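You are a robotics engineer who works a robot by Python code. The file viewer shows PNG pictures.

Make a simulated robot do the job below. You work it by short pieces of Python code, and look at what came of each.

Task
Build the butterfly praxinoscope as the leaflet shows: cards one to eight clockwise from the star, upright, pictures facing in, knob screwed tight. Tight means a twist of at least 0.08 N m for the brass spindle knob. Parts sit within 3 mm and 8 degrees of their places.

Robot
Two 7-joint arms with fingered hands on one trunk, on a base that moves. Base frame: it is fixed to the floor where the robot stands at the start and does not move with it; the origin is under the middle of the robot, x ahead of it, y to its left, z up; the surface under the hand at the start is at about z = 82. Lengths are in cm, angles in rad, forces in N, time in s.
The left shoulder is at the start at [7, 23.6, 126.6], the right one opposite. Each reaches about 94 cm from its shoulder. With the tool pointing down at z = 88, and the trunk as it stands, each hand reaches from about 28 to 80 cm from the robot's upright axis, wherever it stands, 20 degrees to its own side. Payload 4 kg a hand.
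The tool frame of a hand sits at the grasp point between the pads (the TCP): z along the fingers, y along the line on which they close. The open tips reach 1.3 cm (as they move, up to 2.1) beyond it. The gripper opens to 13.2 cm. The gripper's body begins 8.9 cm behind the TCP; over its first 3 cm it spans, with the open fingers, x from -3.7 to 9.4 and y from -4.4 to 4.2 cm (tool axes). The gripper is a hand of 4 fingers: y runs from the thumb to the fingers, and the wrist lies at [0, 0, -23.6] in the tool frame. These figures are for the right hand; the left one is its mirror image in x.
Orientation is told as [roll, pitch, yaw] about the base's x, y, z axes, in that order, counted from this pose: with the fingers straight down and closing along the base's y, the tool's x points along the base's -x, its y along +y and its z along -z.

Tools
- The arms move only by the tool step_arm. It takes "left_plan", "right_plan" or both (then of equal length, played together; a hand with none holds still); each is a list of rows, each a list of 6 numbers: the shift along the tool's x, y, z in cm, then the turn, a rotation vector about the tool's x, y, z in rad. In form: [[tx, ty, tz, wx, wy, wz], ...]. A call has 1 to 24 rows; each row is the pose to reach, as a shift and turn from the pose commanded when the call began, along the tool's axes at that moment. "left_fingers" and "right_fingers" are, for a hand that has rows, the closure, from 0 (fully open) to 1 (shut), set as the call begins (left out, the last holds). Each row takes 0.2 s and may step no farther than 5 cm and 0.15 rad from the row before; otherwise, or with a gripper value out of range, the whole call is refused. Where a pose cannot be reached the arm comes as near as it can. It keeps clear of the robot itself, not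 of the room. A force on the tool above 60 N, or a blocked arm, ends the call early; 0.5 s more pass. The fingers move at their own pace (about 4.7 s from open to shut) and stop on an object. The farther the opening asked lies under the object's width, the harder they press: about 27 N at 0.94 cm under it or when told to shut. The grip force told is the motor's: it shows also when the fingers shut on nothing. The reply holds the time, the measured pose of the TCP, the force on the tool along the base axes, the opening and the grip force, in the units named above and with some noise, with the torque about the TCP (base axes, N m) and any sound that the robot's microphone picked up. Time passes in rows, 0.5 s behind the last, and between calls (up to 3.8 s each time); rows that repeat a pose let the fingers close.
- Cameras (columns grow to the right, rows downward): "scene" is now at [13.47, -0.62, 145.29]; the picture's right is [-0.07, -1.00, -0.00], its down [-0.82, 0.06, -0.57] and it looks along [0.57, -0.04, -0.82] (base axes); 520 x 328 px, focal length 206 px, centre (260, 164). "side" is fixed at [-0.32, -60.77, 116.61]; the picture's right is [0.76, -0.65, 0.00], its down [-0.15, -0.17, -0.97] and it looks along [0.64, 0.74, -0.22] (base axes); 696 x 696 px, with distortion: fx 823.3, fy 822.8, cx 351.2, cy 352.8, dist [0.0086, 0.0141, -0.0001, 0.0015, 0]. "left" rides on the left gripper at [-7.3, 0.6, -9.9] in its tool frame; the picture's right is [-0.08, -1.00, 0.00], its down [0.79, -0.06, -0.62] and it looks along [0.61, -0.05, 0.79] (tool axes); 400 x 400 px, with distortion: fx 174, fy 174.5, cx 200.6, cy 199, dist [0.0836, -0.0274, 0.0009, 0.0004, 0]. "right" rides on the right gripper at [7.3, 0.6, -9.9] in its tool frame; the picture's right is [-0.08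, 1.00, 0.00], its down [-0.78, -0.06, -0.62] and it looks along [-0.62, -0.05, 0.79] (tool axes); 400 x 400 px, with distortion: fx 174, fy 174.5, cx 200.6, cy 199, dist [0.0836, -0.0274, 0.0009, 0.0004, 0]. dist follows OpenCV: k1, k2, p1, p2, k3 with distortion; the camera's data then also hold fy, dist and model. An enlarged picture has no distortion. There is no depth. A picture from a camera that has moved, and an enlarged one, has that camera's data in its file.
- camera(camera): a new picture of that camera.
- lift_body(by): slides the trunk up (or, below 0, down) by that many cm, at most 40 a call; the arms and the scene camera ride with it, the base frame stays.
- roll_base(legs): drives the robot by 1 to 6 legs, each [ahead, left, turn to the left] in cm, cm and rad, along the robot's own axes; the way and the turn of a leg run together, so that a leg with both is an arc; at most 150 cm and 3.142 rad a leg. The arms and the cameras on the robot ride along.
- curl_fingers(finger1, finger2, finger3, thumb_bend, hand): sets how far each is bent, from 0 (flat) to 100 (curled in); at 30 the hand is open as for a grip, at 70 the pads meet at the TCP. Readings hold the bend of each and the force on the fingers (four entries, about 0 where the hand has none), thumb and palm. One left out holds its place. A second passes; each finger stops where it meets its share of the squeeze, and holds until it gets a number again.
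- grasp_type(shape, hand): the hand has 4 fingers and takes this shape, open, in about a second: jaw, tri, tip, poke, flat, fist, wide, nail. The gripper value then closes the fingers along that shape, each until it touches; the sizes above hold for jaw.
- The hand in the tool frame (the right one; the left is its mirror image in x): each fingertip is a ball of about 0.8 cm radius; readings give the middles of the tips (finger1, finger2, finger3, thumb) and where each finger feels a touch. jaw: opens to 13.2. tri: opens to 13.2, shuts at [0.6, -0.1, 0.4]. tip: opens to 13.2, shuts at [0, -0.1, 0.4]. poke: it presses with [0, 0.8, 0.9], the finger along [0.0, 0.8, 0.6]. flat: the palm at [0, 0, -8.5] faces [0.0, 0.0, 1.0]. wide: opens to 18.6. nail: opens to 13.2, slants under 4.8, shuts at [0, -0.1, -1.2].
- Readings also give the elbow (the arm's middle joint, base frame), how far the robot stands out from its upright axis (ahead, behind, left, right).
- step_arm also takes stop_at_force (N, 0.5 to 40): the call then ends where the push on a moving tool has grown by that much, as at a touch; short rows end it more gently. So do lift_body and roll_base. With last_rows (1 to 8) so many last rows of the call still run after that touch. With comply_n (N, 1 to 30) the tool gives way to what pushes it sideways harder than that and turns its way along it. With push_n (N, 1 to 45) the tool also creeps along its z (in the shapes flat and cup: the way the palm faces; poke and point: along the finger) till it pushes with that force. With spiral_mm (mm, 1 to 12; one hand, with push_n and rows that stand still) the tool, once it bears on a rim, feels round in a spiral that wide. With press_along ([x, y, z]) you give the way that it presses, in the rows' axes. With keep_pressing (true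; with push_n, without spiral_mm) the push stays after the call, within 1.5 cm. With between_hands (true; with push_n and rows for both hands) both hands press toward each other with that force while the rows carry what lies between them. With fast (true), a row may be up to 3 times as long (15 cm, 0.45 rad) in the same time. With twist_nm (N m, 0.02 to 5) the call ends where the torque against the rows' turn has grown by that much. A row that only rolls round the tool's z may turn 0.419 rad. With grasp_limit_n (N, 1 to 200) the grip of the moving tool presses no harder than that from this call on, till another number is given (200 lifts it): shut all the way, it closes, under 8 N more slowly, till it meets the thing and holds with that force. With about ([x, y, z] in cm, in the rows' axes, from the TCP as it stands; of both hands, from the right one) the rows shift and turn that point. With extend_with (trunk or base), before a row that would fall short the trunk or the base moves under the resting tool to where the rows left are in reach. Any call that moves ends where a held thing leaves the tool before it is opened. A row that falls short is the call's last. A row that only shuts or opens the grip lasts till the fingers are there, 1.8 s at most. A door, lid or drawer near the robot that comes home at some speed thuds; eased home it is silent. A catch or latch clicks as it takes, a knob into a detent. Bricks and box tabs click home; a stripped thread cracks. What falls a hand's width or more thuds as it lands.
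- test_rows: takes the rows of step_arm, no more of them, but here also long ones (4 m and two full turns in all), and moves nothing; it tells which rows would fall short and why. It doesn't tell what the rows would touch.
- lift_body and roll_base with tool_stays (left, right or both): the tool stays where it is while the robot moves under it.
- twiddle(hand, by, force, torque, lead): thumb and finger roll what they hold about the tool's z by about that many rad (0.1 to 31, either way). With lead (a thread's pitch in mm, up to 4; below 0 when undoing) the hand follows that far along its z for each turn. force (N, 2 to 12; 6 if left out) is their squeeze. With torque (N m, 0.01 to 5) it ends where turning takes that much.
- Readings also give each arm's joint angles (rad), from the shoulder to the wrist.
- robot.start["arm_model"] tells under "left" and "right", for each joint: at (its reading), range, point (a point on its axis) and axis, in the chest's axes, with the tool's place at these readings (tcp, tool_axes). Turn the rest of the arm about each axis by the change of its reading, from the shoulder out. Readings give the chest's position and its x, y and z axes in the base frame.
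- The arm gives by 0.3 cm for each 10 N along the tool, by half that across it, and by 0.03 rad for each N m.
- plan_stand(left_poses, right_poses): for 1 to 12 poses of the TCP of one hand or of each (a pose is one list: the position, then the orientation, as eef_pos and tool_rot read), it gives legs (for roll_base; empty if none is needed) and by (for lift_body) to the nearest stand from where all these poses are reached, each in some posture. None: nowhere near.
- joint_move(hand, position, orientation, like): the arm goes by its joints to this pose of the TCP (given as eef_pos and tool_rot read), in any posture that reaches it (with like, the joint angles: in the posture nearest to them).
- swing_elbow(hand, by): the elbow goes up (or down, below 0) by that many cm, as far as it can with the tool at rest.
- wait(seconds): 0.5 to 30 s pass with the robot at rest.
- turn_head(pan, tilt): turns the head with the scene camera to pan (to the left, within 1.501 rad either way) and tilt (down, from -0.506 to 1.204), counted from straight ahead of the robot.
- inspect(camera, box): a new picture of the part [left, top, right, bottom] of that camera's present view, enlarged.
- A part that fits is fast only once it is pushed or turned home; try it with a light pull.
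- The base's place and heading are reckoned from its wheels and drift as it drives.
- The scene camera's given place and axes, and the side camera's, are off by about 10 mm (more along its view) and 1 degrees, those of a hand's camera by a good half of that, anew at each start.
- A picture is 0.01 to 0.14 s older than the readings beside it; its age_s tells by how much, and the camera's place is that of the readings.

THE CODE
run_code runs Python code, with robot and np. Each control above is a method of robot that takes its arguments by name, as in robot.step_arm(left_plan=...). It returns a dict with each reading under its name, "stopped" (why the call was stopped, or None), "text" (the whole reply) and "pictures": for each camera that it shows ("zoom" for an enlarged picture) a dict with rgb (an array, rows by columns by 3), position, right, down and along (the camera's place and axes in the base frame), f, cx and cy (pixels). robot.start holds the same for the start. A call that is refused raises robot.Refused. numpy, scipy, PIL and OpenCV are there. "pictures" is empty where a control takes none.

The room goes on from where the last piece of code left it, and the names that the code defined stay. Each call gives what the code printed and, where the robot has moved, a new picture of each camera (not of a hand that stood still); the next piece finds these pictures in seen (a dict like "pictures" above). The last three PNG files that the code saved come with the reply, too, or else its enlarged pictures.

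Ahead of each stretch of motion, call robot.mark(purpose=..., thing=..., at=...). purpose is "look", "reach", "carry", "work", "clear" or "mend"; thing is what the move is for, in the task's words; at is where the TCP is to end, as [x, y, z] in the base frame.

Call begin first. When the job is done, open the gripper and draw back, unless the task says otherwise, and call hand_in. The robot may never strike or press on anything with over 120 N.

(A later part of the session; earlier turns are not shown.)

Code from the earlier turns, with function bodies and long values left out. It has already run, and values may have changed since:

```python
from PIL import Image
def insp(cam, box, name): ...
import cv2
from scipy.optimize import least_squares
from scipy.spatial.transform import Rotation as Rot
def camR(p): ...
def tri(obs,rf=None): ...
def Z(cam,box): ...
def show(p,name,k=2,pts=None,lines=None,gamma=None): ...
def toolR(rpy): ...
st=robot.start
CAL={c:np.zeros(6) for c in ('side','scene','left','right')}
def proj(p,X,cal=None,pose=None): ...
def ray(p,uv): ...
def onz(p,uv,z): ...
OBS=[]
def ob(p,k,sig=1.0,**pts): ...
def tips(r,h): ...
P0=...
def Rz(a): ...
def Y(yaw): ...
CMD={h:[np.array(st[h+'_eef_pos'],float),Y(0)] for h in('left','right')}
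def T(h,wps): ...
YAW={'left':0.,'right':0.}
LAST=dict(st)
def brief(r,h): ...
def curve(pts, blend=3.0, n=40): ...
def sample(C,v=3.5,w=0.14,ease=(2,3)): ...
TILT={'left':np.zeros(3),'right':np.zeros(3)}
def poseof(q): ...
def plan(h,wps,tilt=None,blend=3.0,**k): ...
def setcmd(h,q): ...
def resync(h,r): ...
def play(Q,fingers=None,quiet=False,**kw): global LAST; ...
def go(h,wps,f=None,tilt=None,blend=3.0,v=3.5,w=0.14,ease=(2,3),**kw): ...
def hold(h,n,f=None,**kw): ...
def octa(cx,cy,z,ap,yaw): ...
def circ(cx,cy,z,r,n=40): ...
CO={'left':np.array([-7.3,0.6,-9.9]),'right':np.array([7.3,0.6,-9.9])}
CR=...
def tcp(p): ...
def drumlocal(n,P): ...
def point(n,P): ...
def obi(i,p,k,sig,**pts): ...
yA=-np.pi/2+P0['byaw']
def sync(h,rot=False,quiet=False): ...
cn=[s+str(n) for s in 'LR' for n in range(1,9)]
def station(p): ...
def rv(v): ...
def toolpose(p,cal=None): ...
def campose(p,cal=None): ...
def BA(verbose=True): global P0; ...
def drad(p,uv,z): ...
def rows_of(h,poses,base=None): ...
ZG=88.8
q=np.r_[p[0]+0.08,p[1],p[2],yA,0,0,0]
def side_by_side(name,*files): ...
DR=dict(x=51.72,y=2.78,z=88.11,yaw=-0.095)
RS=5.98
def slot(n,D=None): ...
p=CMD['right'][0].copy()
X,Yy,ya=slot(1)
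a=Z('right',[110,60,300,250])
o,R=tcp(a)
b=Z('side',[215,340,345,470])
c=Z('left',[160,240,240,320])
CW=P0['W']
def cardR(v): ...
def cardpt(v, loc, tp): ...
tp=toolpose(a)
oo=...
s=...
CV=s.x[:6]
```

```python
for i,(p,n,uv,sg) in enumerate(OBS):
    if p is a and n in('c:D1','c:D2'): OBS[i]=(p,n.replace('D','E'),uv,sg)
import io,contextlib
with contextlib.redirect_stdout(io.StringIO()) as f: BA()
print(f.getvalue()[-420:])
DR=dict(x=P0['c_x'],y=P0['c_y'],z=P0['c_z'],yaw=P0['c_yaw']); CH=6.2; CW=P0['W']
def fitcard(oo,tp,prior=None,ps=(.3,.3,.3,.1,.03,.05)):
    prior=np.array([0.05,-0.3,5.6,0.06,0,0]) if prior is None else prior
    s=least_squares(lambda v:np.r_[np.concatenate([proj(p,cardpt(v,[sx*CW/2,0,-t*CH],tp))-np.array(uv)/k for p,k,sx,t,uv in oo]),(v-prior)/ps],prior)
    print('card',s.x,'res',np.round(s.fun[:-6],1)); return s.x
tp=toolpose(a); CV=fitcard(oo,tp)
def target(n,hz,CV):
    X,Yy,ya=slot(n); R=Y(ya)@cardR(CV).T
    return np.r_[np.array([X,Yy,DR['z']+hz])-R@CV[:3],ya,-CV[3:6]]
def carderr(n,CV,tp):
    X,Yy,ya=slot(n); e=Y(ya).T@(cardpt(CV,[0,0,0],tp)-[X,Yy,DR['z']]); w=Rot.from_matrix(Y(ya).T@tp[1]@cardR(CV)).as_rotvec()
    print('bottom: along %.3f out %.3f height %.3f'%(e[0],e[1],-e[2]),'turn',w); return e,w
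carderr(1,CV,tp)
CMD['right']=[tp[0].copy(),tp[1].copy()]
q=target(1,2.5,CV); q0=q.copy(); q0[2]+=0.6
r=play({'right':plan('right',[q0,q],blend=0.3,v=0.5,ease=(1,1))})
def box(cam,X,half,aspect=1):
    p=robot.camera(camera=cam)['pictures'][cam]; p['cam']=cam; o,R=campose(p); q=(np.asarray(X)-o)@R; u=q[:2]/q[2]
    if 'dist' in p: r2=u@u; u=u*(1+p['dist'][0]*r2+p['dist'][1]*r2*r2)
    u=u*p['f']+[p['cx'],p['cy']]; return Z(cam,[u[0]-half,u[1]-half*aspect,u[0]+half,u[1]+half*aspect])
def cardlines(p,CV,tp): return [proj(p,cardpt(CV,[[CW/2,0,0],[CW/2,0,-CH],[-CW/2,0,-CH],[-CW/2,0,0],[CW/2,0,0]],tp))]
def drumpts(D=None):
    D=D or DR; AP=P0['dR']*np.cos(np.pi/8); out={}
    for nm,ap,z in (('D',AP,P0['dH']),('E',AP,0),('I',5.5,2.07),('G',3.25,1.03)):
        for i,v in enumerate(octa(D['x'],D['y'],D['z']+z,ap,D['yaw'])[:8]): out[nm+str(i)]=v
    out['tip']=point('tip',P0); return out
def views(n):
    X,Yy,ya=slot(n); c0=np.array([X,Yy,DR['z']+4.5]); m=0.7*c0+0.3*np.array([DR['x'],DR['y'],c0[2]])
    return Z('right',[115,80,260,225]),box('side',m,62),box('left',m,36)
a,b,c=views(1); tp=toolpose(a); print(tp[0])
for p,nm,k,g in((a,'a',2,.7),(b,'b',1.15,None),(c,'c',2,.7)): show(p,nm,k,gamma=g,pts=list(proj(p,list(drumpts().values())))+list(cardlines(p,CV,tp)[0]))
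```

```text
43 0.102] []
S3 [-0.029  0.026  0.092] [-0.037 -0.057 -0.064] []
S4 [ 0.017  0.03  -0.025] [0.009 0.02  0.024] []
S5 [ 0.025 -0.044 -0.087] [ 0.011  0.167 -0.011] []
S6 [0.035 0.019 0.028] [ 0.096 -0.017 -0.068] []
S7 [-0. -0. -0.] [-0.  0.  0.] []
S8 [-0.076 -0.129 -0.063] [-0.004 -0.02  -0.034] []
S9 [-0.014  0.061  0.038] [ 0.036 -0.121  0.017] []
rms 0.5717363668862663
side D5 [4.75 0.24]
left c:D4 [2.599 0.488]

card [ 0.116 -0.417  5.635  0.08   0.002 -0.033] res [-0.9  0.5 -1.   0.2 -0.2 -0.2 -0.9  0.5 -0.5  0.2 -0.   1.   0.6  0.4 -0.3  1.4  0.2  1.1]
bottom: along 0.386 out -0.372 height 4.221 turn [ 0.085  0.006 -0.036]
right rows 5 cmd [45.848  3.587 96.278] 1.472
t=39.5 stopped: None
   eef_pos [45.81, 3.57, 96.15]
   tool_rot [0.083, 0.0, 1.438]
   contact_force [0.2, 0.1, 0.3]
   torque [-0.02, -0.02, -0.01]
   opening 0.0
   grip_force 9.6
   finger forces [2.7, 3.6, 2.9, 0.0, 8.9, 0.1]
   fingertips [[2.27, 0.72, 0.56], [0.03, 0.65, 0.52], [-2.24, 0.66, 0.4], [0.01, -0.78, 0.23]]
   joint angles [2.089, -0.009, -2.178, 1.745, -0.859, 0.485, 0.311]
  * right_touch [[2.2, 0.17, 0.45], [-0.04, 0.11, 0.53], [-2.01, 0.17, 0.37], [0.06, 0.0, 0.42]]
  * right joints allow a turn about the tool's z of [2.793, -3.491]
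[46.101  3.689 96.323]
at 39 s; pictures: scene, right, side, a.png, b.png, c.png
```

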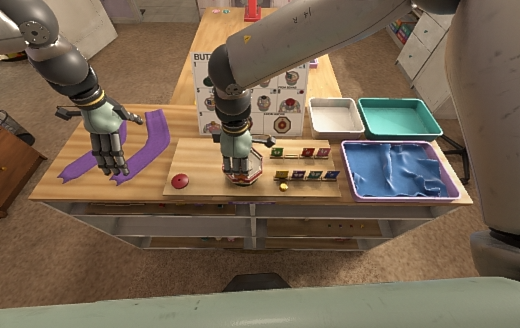

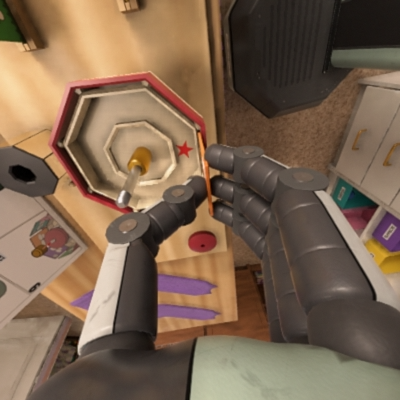

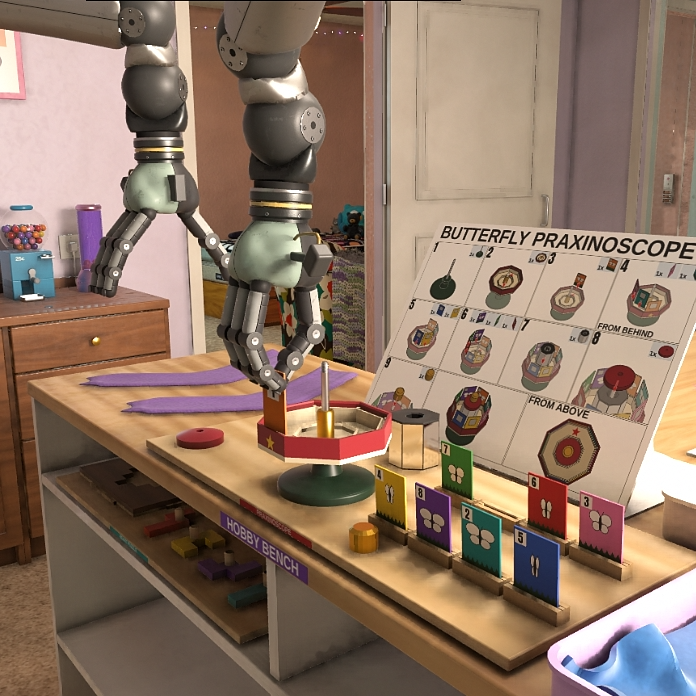

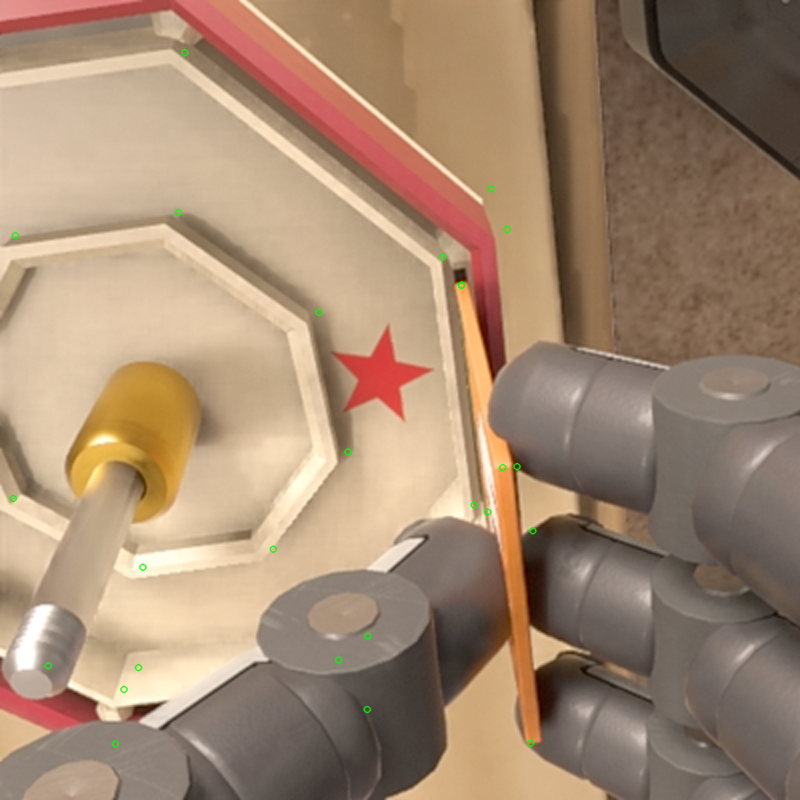

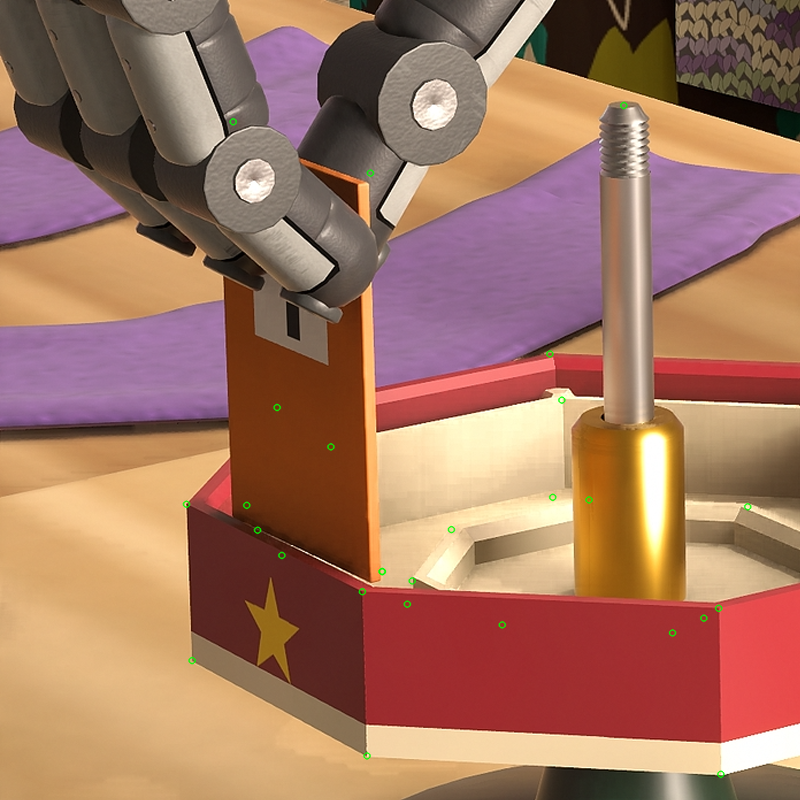

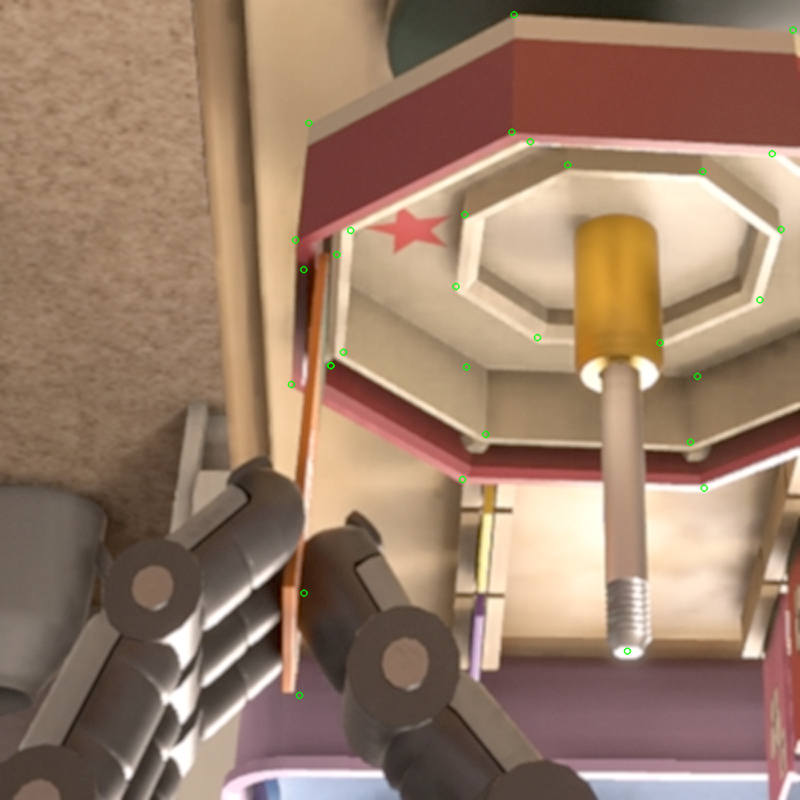

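```python
CORN={'nb':(1,0),'nt':(1,1),'fb':(-1,0),'ft':(-1,1)}
def jointfit(n,picks,cvprior=None,cvs=(.3,.3,.3,.1,.03,.05),yaws=0.1):
    global CV,tp
    o0,Rc=CMD['right']; D0=dict(DR); pr=np.array([0.05,-0.3,5.65,0.06,0,0]) if cvprior is None else cvprior.copy()
    def un(v): return (o0+v[:3],rv(v[3:6])@Rc),v[6:12],dict(x=D0['x']+v[12],y=D0['y']+v[13],z=D0['z'],yaw=D0['yaw']+v[14])
    lab=[]
    def res(v):
        t,cv,D=un(v); dp=drumpts(D); out=[]; lab.clear()
        for p,k,pts in picks:
            pose=None
            if p['cam']=='right':
                cc=CAL['right']; R=t[1]@CR['right']; pose=(t[0]+t[1]@CO['right']+R@cc[:3],R@rv(cc[3:]))
            for nm,uv in pts.items():
                X=cardpt(cv,[CORN[nm][0]*CW/2,0,-CORN[nm][1]*CH],t) if nm in CORN else dp[nm] if nm in dp else point(nm,P0)
                out+=list((proj(p,X,pose=pose)-np.array(uv)/k)/(1.5 if nm[0] in 'IG' else 1)); lab.append(p['cam']+nm)
        return np.r_[out,v[:3]/.15,v[3:6]/.006,(cv-pr)/cvs,v[12:14]/.03,v[14]/yaws]
    s=least_squares(res,np.r_[np.zeros(6),pr,0,0,0],loss='soft_l1',f_scale=2)
    tp,CV,D=un(s.x); DR.update(D)
    print('tool off',s.x[:6],'card',CV,'drum',{k:round(float(v),3) for k,v in DR.items()})
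    e=s.fun[:2*len(lab)].reshape(-1,2); print('rms %.2f'%np.sqrt((e**2).mean()),[(l,np.round(x,1)) for l,x in zip(lab,e) if np.abs(x).max()>1.8])
    return carderr(n,CV,tp)
jointfit(1,[(a,2,dict(E1=(484,202),tip=(34,681),I1=(433,264),I2=(171,63),G1=(310,324),G2=(167,225),G0=(339,461),G7=(265,560),nb=(462,285),nt=(507,467),ft=(534,742))),
 (b,1.15,dict(D0=(188,507),D1=(363,594),D2=(719,608),E0=(193,661),E1=(368,757),E2=(722,774),nt=(364,183),nb=(376,581))),
 (c,2,dict(fb=(321,255),ft=(289,588),nt=(288,691)))])
```

```text
tool off [ 0.057 -0.009 -0.067 -0.004  0.001  0.003] card [ 0.13  -0.377  5.625  0.081  0.003 -0.042] drum {'x': 51.74, 'y': 2.869, 'z': 88.128, 'yaw': -0.097}
rms 0.71 [('sideD0', array([-1. , -1.9]))]
bottom: along 0.011 out -0.022 height 2.447 turn [ 0.001  0.005 -0.011]
at 39 s; pictures: none, as the robot has not moved
```

```python
def insert(n,force=4,end=0.25):
    CMD['right']=[tp[0].copy(),tp[1].copy()]
    h0=cardpt(CV,[0,0,0],tp)[2]-DR['z']
    robot.mark(purpose='work',thing='card %d'%n,at=[float(v) for v in target(n,0.5,CV)[:3]])
    hs=[h for h in (3.6,3.1,2.7,2.35,2.05,1.75,1.4,1.05,0.75,0.5) if h<h0-0.05]+[end]
    r=play({'right':np.array([target(n,h,CV) for h in hs])},stop_at_force=force,quiet=False)
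    return r
def brief(r,h):
    print('t=%.1f'%r['time'],'stopped:',(r['stopped'] or '')[:110])
    print('  ','; '.join('%s %s'%(k,r.get(h+'_'+k)) for k in ('eef_pos','tool_rot','contact_force','mean force','torque','opening','finger forces','joint angles') if h+'_'+k in r))
    for k in r:
        if k not in st and not any(s in k for s in ('touch','mean force','joints allow','stopped in')): print('  *',k,r[k])
r=insert(1)
def trio(a,b,c,ov=False,name='v'):
    ims=[]
    for p,g in((a,.7),(b,1),(c,.7)):
        im=(255*(p['rgb']/255.)**g).astype(np.uint8); ims.append(cv2.resize(im,(int(500*im.shape[1]/im.shape[0]),500),interpolation=cv2.INTER_AREA if im.shape[0]>500 else cv2.INTER_CUBIC))
    Image.fromarray(np.hstack(ims)).save(name+'.png')
a,b,c=views(1); trio(a,b,c)
```

```text
right rows 8 cmd [45.887  3.562 94.015] 1.473
t=41.4 stopped: 
   eef_pos [45.81, 3.65, 94.23]; tool_rot [0.092, -0.007, 1.429]; contact_force [-0.5, -0.9, 2.3]; torque [-0.02, 0.01, 0.0]; opening 0.0; finger forces [2.8, 3.7, 2.8, 0.0, 9.3, 0.0]; joint angles [2.042, -0.012, -2.194, 1.73, -0.845, 0.456, 0.309]
at 41 s; pictures: scene, right, side, v.png
```

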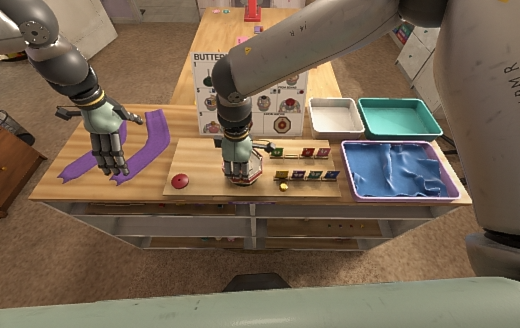

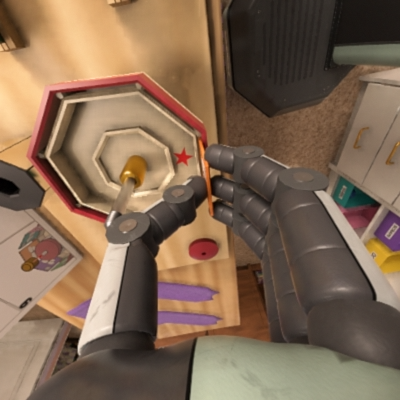

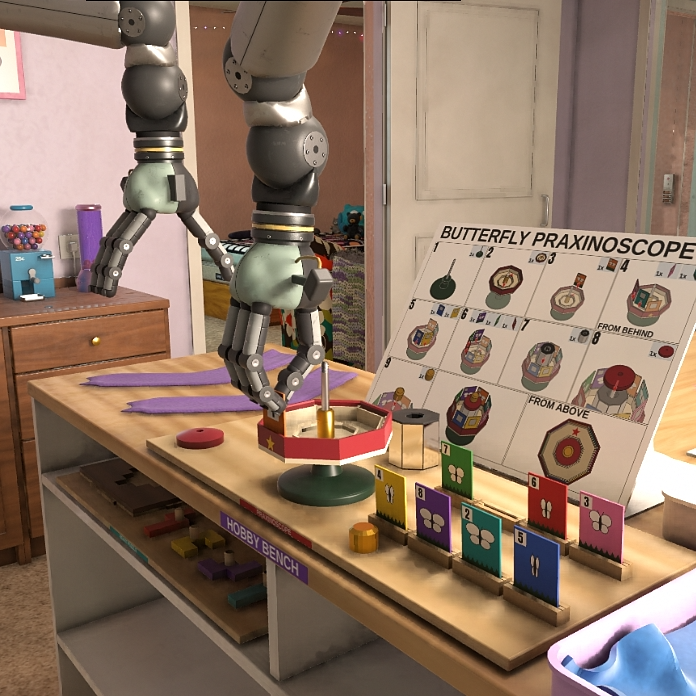

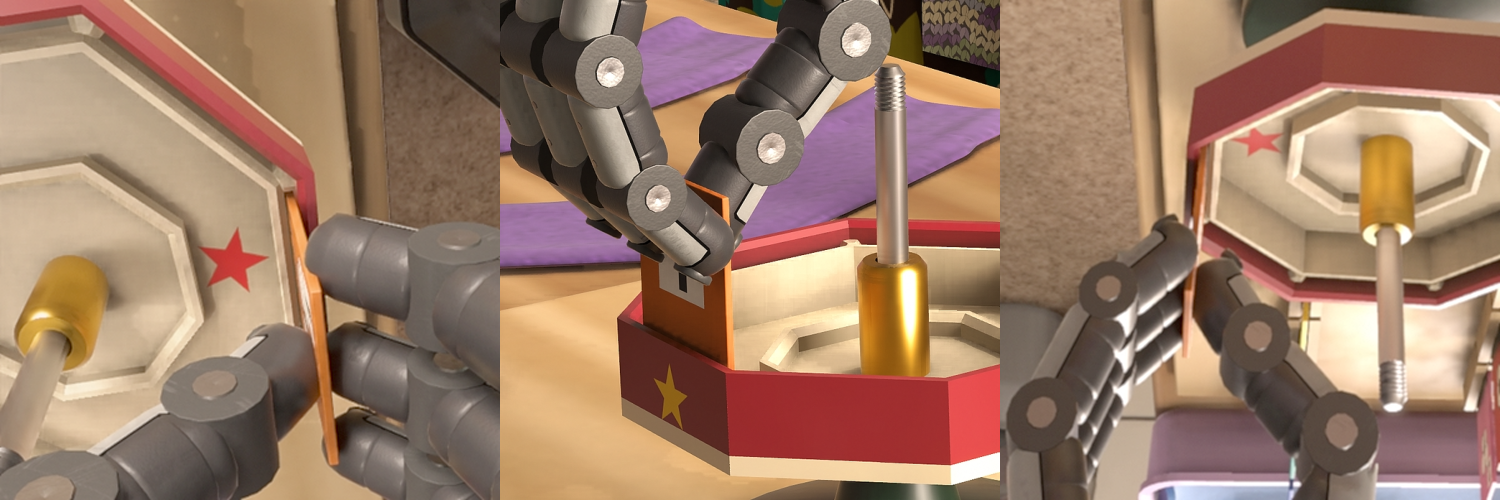

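```python
def topz(n,p,uv,sx=1):
    X,Yy,ya=slot(n); c0=np.array([X,Yy,0])+Y(ya)@[sx*CW/2,0,0]; o,d=ray(p,uv); t=(c0[:2]-o[:2])@d[:2]/(d[:2]@d[:2]); Q=o+t*d
    return Q[2]-DR['z']-CH,np.linalg.norm(Q[:2]-c0[:2])
hh=topz(1,b,np.array([227,197])*696/500); print(hh); assert abs(hh[0]-0.5)<0.15
def yrack(n): return -np.pi/2+P0['byaw']+(2*np.pi if n>4 else 0)
def release_and_reach(m,n,via=None):
    p=CMD['right'][0].copy(); y0=YAW['right']; t0=TILT['right'].copy()
    robot.mark(purpose='clear',thing='card %d'%m,at=[p[0],p[1],99.5])
    q=np.r_[p[0],p[1],p[2]+0.15,y0,t0]
    r=play({'right':np.repeat(q[None],2,0)},{'right':0.86},quiet=True); print('opening',r['right_opening'],r['right_contact_force'])
    assert r['right_opening']>1.2
    x,y=P0['x%d'%n]+0.02,P0['y%d'%n]; y1=yrack(n)
    robot.mark(purpose='reach',thing='card %d'%n,at=[x,y,ZG])
    r=go('right',[np.r_[p[0],p[1],100,y0,t0]]+(via or [])+[(x,y,96,y1),(x,y,ZG,y1)],tilt=[0,0,0],blend=2,v=3,w=0.145,ease=(2,3),f=0.84)
    return r
r=release_and_reach(1,2)
a=Z('right',[145,90,275,220]); print(tcp(a)[0])
def rpose(t):
    cc=CAL['right']; R=t[1]@CR['right']; return (t[0]+t[1]@CO['right']+R@cc[:3],R@rv(cc[3:]))
show(a,'a',1.5,pts=[proj(a,point(n,P0),pose=rpose(CMD['right'])) for n in cn],gamma=0.6)
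b=Z('side',[250,345,400,495]); show(b,'b',1,pts=proj(b,[v for k,v in drumpts().items() if k[0] in 'DEt']))
```

```text
(np.float64(0.43224689289310714), np.float64(0.032905161546322864))
opening 0.15 [-0.2, 0.3, -0.4]
Traceback (most recent call last):
  File "code33", line 17, in <module>
    r=release_and_reach(1,2)
  File "code33", line 12, in release_and_reach
    assert r['right_opening']>1.2
           ^^^^^^^^^^^^^^^^^^^^^^
AssertionError
at 42 s; pictures: scene, right, side
```

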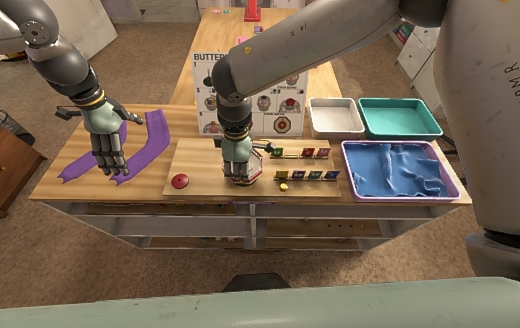

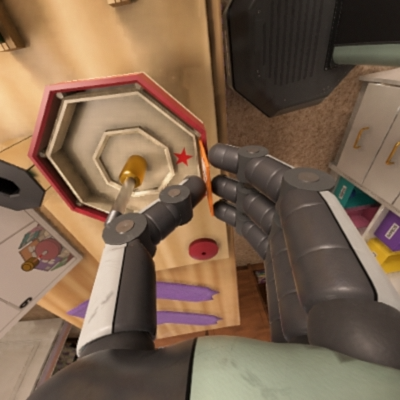

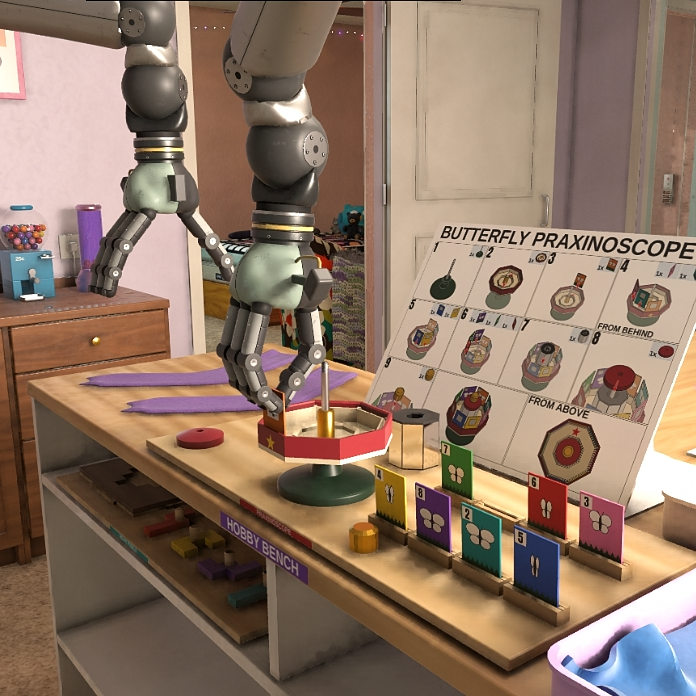

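```python
def release(m):
    p=CMD['right'][0].copy()
    robot.mark(purpose='clear',thing='card %d'%m,at=[p[0],p[1],99.5])
    r=hold('right',1,f=0.87,quiet=True); print('opening',r['right_opening'],r['right_contact_force'],r['right_finger forces'],r['time'])
    return r
def reach(n,via=None):
    p=CMD['right'][0].copy(); y0=YAW['right']; t0=TILT['right'].copy()
    x,y=P0['x%d'%n]+0.02,P0['y%d'%n]; y1=yrack(n)
    robot.mark(purpose='reach',thing='card %d'%n,at=[x,y,ZG])
    return go('right',[np.r_[p[0],p[1],100.5,y0,t0]]+(via or [])+[(x,y,96.5,y1),(x,y,ZG,y1)],tilt=[0,0,0],blend=2,v=3,w=0.145,ease=(3,3),f=0.84)
print(LAST['right_finger forces'])
r=reach(2)
a=Z('right',[145,90,275,220]); print(tcp(a)[0])
def rpose(t):
    cc=CAL['right']; R=t[1]@CR['right']; return (t[0]+t[1]@CO['right']+R@cc[:3],R@rv(cc[3:]))
show(a,'a',1.5,pts=[proj(a,point(n,P0),pose=rpose(CMD['right'])) for n in cn],gamma=0.6)
b=Z('side',[250,345,400,495]); show(b,'b',1,pts=proj(b,[v for k,v in drumpts().items() if k[0] in 'DEt']))
```

```text
[0.1, 0.0, 0.0, 0.0, 0.0, 0.0]
right rows 29 cmd [ 48.005 -21.154  88.8  ] -1.628
t=49.1 stopped: 
   eef_pos [47.86, -21.16, 88.62]; tool_rot [-0.005, 0.009, -1.632]; contact_force [0.3, 0.3, -0.3]; torque [-0.02, -0.02, 0.0]; opening 2.07; finger forces [0.0, 0.1, 0.0, 0.1, 0.0, 0.0]; joint angles [1.813, 0.703, -2.11, 1.95, -1.145, 0.038, 2.834]
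[ 47.974 -21.093  88.73 ]
at 49 s; pictures: scene, right, side, a.png, b.png
```

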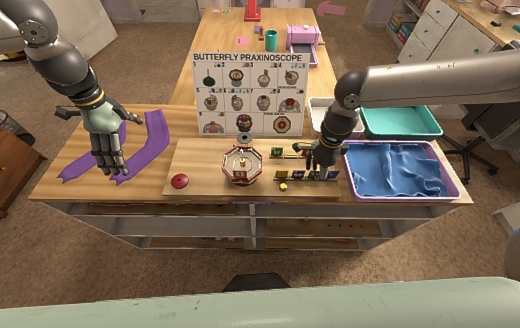

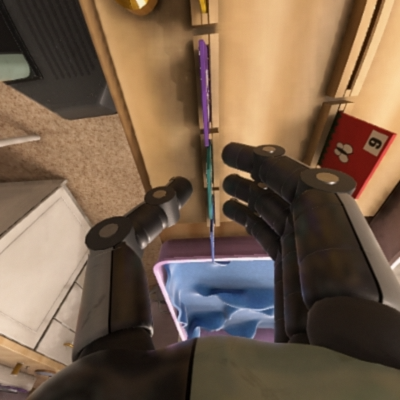

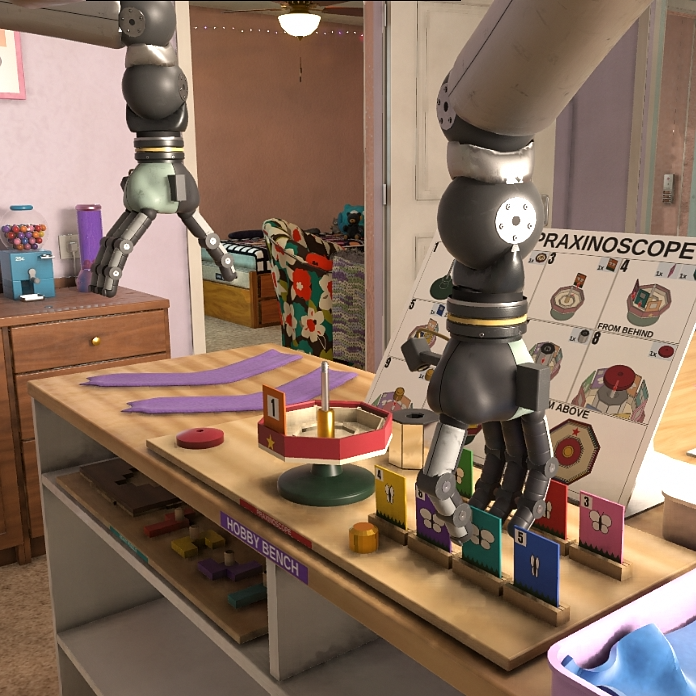

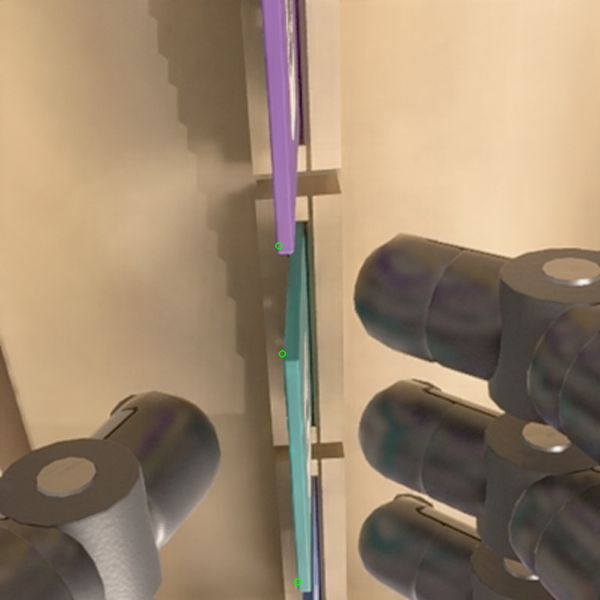

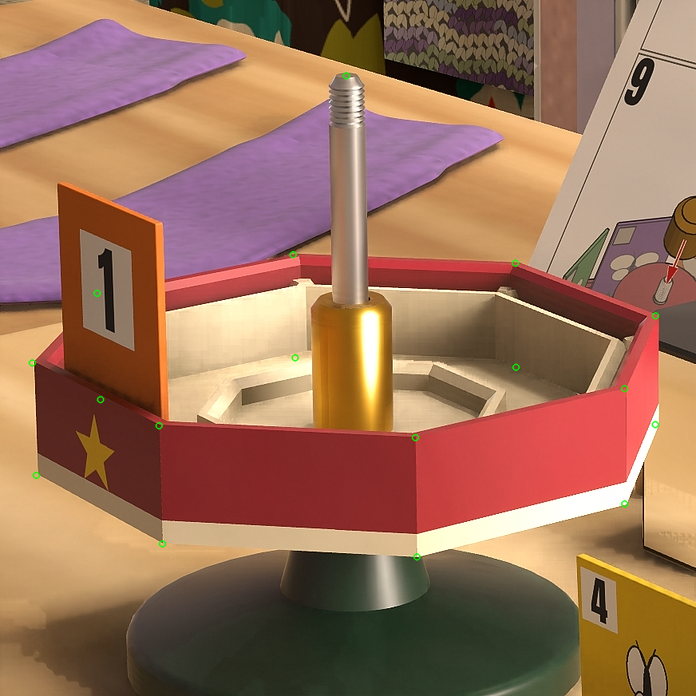

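```python
def grasp(n,a,k,nt,ft):
    oc,Rc=tcp(a); Rm=Rot.from_matrix([Rc,toolR(LAST['right_tool_rot'])]).mean().as_matrix()
    om=(oc+np.array(LAST['right_eef_pos'])+CMD['right'][0])/3
    s=least_squares(lambda v:np.r_[(proj(a,[point('L%d'%n,P0),point('R%d'%n,P0)],pose=rpose((v,Rm)))-np.array([nt,ft])/k).ravel(),(v-om)/[.15,.15,.06]],om)
    print('tool is',s.x,'cmd',CMD['right'][0],'rot err',Rot.from_matrix(CMD['right'][1].T@Rm).as_rotvec(),'res',s.fun[:4])
    CMD['right']=[s.x.copy(),CMD['right'][1]]
    d=np.array([P0['x%d'%n],P0['y%d'%n],s.x[2]])-s.x
    q=np.r_[s.x+0.8*d,YAW['right'],0,0,0]
    r=play({'right':np.repeat(q[None],4,0)},{'right':1.0},grasp_limit_n=10,quiet=True)
    if r['right_finger forces'][4]<6: r=hold('right',1,quiet=True)
    print(r['right_finger forces'],r['right_fingertips'],r.get('right_mean force'))
    assert r['right_finger forces'][4]>6
    CMD['right'][1]=Rm
    return r
CVN=np.array([0.03,-0.38,5.62,0.08,0,0])
def carry(n,via,h=3.3):
    p=CMD['right'][0].copy(); y0=YAW['right']; q=target(n,h,CVN); q1=q.copy(); q1[2]=via[-1][2]
    robot.mark(purpose='carry',thing='card %d'%n,at=[float(v) for v in target(n,0.5,CVN)[:3]])
    W=[np.array([p[0],p[1],p[2]+8.5])]+[np.array(v,float) for v in via]+[q1[:3]]
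    S=np.r_[0,np.cumsum([np.linalg.norm(u-v) for u,v in zip(W[1:],W[:-1])])]; S/=S[-1]
    wps=[np.r_[w,y0+s*(q[3]-y0),s*q[4:]] for w,s in zip(W,S)]+[q]
    return go('right',wps,blend=[1.8]+[3]*len(via)+[1.0],v=3,w=0.145,ease=(4,3))
def look(n,cv=None):
    global a,b,c
    a,b,c=views(n); t=CMD['right']; cv=CVN if cv is None else cv
    C=cardpt(cv,[[CW/2,0,0],[CW/2,0,-CH],[-CW/2,0,-CH],[-CW/2,0,0]],t); dp=drumpts()
    for p,nm,k,g in((a,'a',2,.7),(b,'b',1,None),(c,'c',1.5,.7)):
        pose=rpose(t) if p is a else None
        names=['nb','nt','ft','fb']+[x for x in dp if x[0] in ('DIGt' if p is a else 'DEt')]; U=proj(p,list(C)+[dp[x] for x in names[4:]],pose=pose)
        show(p,nm,k,gamma=g,pts=U); im=cv2.imread(nm+'.png')
        for x,u in zip(names,U): cv2.putText(im,x,(int(u[0]*k)+12,int(u[1]*k)-8),0,0.35,(255,255,0),1,cv2.LINE_AA)
        cv2.imwrite(nm+'.png',im)
grasp(2,a,1.5,(292,359),(304,591))
r=carry(2,[(46,-8,102),(45.5,3,102)])
look(2)
```

```text
tool is [ 47.893 -21.104  88.672] cmd [ 48.005 -21.154  88.8  ] rot err [0.006 0.009 0.003] res [-0.75   0.612  0.87  -0.964]
[2.6, 3.6, 2.8, 0.1, 8.4, 0.0] [[2.34, 0.66, 0.48], [0.03, 0.7, 0.43], [-2.27, 0.73, 0.51], [0.0, -0.85, 0.33]] [0.44, -0.09, -0.28]
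right rows 24 cmd [48.011  7.454 97.06 ] 0.688
t=56.3 stopped: 
   eef_pos [48.01, 7.41, 96.95]; tool_rot [0.078, -0.002, 0.691]; contact_force [0.6, 0.8, -0.6]; torque [-0.01, 0.02, 0.0]; opening 0.0; finger forces [2.6, 3.7, 2.6, 0.0, 8.9, 0.1]; joint angles [1.981, -0.021, -2.04, 1.614, -1.004, 0.429, 0.976]
at 56 s; pictures: scene, right, side, a.png, b.png, c.png
```

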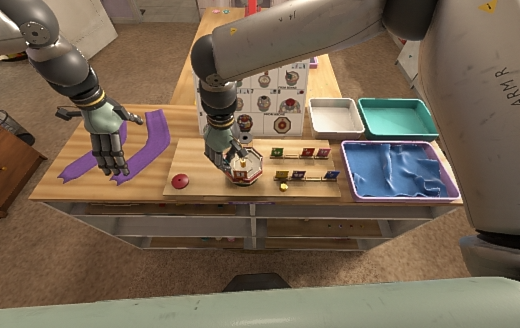

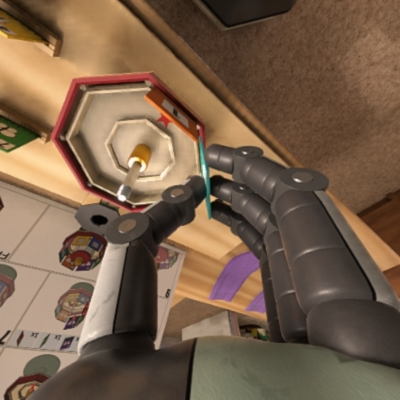

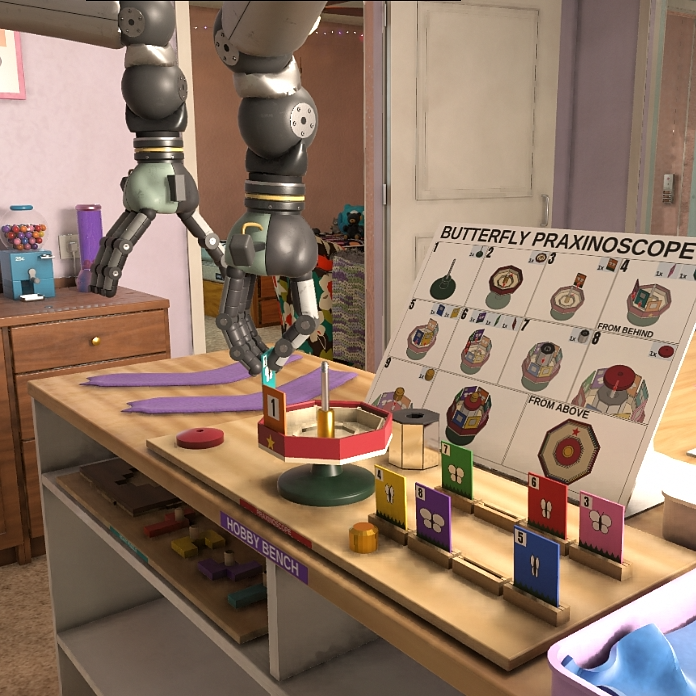

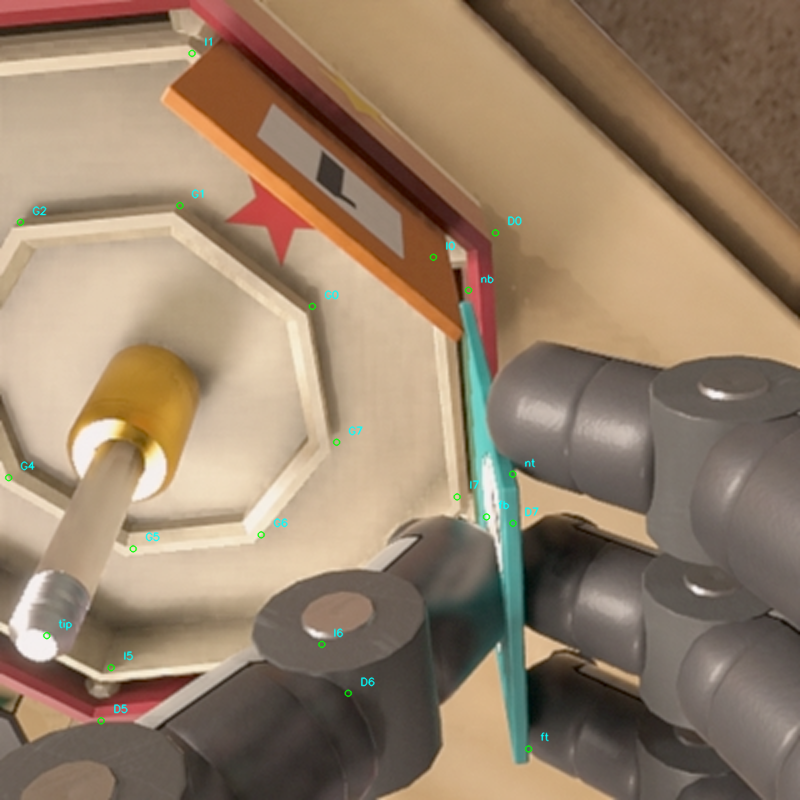

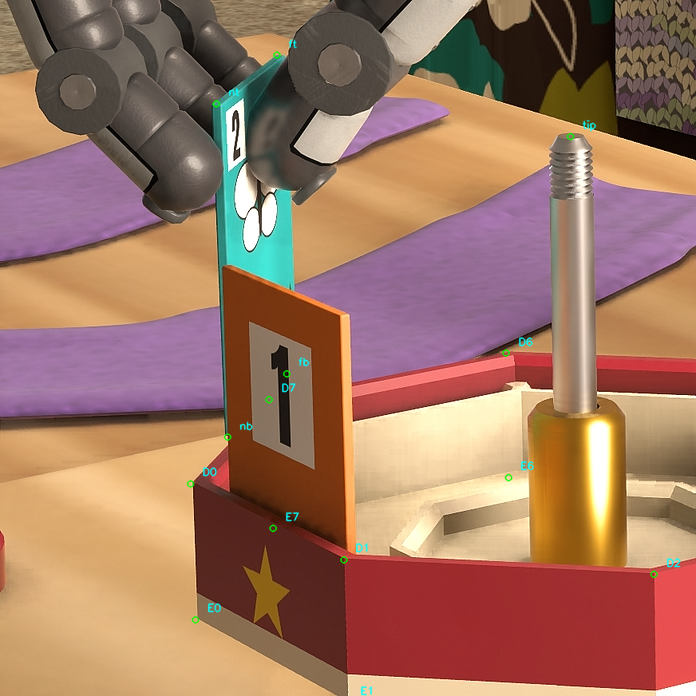

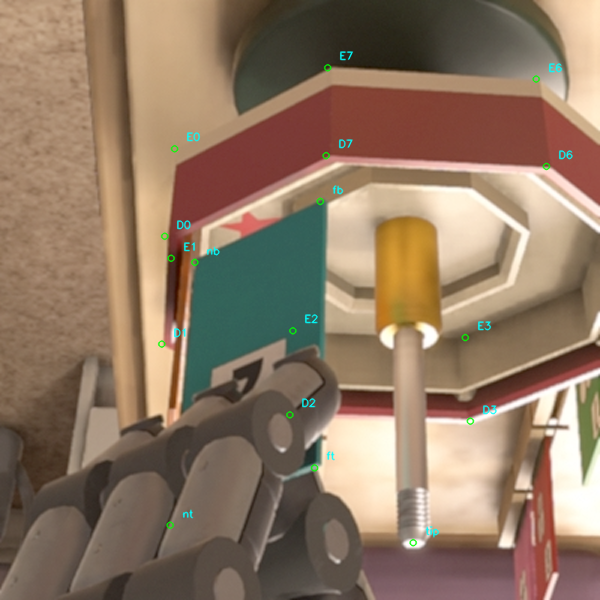

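```python
LPOSE=campose([p for p,n,uv,s in OBS if p['cam']=='left'][-1])
def jointfit(n,picks,cvprior=None,cvs=(.3,.3,.2,.06,.02,.05),yaws=0.1):
    global CV,tp
    o0,Rc=CMD['right']; D0=dict(DR); pr=CVN.copy() if cvprior is None else cvprior.copy()
    def un(v): return (o0+v[:3],rv(v[3:6])@Rc),v[6:12],dict(x=P0['sx']+v[12],y=P0['sy']+v[13],z=D0['z'],yaw=D0['yaw']+v[14])
    lab=[]
    def res(v):
        t,cv,D=un(v); dp=drumpts(D); out=[]; lab.clear()
        for p,k,pts in picks:
            pose=rpose(t) if p['cam']=='right' else (LPOSE[0]+v[15:18],LPOSE[1]) if p['cam']=='left' else (campose(p)[0]+v[18:21],campose(p)[1]) if p['cam']=='scene' else None
            for nm,uv in pts.items():
                X=cardpt(cv,[CORN[nm][0]*CW/2,0,-CORN[nm][1]*CH],t) if nm in CORN else dp[nm] if nm in dp else point(nm,P0)
                out+=list((proj(p,X,pose=pose)-np.array(uv)/k)/(1.5 if nm[0] in 'IG' else 1)); lab.append(p['cam']+nm)
        return np.r_[out,v[:3]/.15,v[3:6]/.006,(cv-pr)/cvs,v[12:14]/.03,v[14]/yaws,v[15:21]/.1]
    s=least_squares(res,np.r_[np.zeros(6),pr,np.zeros(9)],loss='soft_l1',f_scale=2)
    tp,CV,D=un(s.x); DR.update(D)
    print('tool off',s.x[:6],'card',CV,'drum',{k:round(float(v),3) for k,v in DR.items()},'left',s.x[15:18])
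    e=s.fun[:2*len(lab)].reshape(-1,2); rms=np.sqrt((e**2).mean()); print('rms %.2f'%rms,[(l,np.round(x,1)) for l,x in zip(lab,e) if np.abs(x).max()>1.8])
    e,w=carderr(n,CV,tp)
    return rms<1.1 and np.abs(e[:2]).max()<0.5
ok=jointfit(2,[(a,2,dict(I1=(188,64),G1=(176,212),G2=(16,228),G0=(307,312),G7=(331,448),G6=(255,539),G5=(126,553),I5=(104,676),tip=(36,645),nb=(465,303),nt=(510,485),ft=(520,762),D0=(491,243))),
 (b,1,dict(nt=(218,104),ft=(279,55),D0=(194,486),D1=(346,562),D2=(655,575),E0=(198,621))),
 (c,1.5,dict(fb=(324,202),nb=(197,261),D7=(330,157),D6=(551,169),D0=(168,238),D1=(165,345),tip=(414,544)))])
if ok:
    r=insert(2); a,b,c=views(2); trio(a,b,c)
```

```text
tool off [-0.102  0.015 -0.125 -0.005  0.002  0.004] card [-0.111 -0.452  5.496  0.077 -0.009  0.012] drum {'x': 51.761, 'y': 2.813, 'z': 88.128, 'yaw': -0.101} left [-0.061 -0.021 -0.015]
rms 0.72 [('righttip', array([ 1.9, -0.3])), ('sideD0', array([-0.8, -2.1]))]
bottom: along -0.042 out 0.040 height 3.292 turn [-0.001 -0.004  0.004]
right rows 10 cmd [47.915  7.427 93.893] 0.684
t=58.6 stopped: 
   eef_pos [47.98, 7.4, 94.02]; tool_rot [0.081, 0.002, 0.693]; contact_force [-0.1, 0.6, 2.4]; torque [0.0, 0.0, 0.03]; opening 0.0; finger forces [2.7, 3.8, 2.7, 0.1, 9.3, 0.0]; joint angles [1.943, -0.042, -2.087, 1.595, -0.96, 0.403, 0.97]
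at 59 s; pictures: scene, right, side, v.png
```

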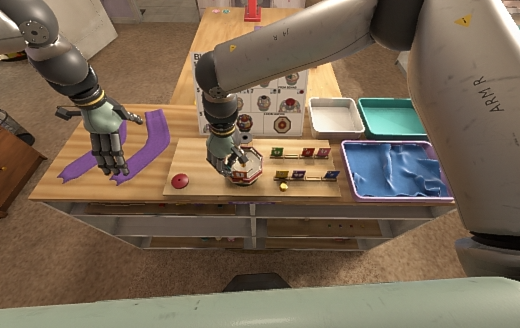

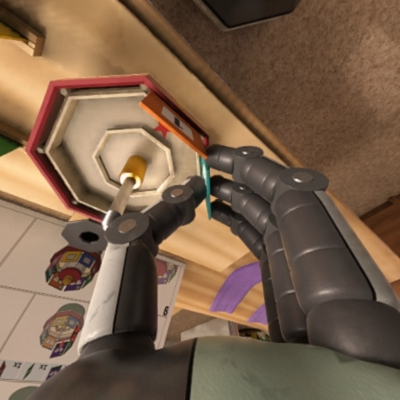

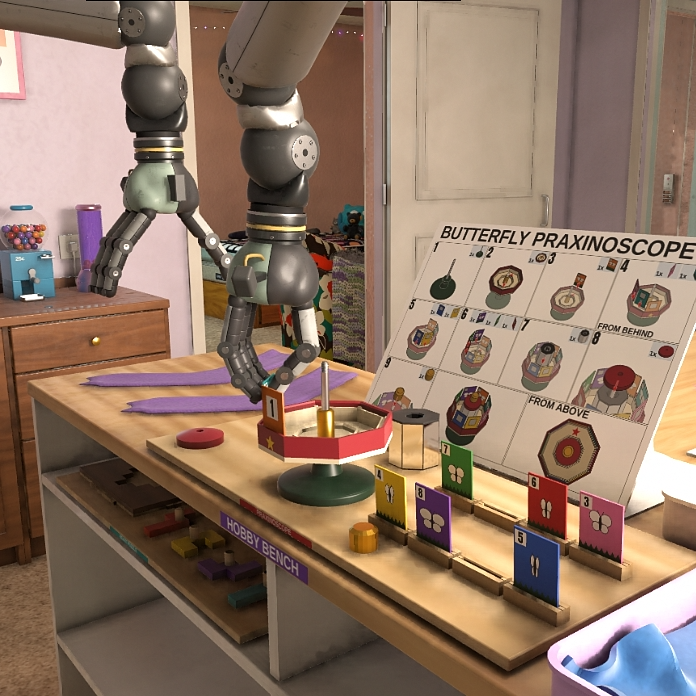

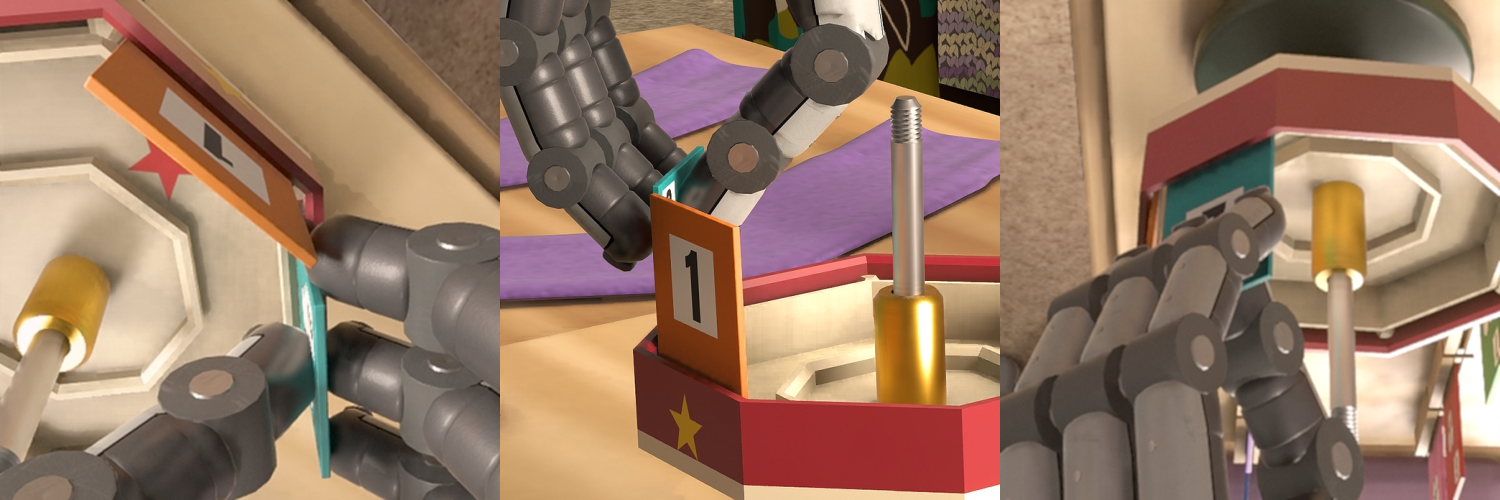

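```python
hh=topz(2,b,np.array([155,182])*696/500); print(hh); assert abs(hh[0]-0.5)<0.15
def nextcard(m,n,via=None):
    global a
    r=release(m)
    if max(r['right_finger forces'])>0.6: r=hold('right',2,quiet=True); print(r['right_finger forces'])
    assert max(r['right_finger forces'])<0.6
    r=reach(n,via)
    a=Z('right',[145,90,275,220]); print(tcp(a)[0])
    show(a,'a',1.5,pts=[proj(a,point(s+str(n),P0),pose=rpose(CMD['right'])) for s in 'LR'],gamma=0.6)
nextcard(2,3,via=[(53,-8,100.5,-0.4)])
```

```text
(np.float64(0.5458475392358535), np.float64(0.04968364500477236))
opening 1.47 [0.3, 0.2, 0.2] [0.0, 0.1, 0.0, 0.1, 0.0, 0.0] 60.0
right rows 24 cmd [ 57.217 -26.104  88.8  ] -1.628
t=65.4 stopped: 
   eef_pos [57.16, -26.26, 88.84]; tool_rot [0.0, 0.006, -1.631]; contact_force [1.3, 0.1, -0.8]; torque [0.0, 0.02, -0.01]; opening 1.82; finger forces [0.1, 0.0, 0.0, 0.1, 0.0, 0.1]; joint angles [1.785, 0.654, -2.119, 1.567, -1.148, 0.169, 2.536]
[ 57.18  -26.144  88.844]
at 65 s; pictures: scene, right, side, a.png
```

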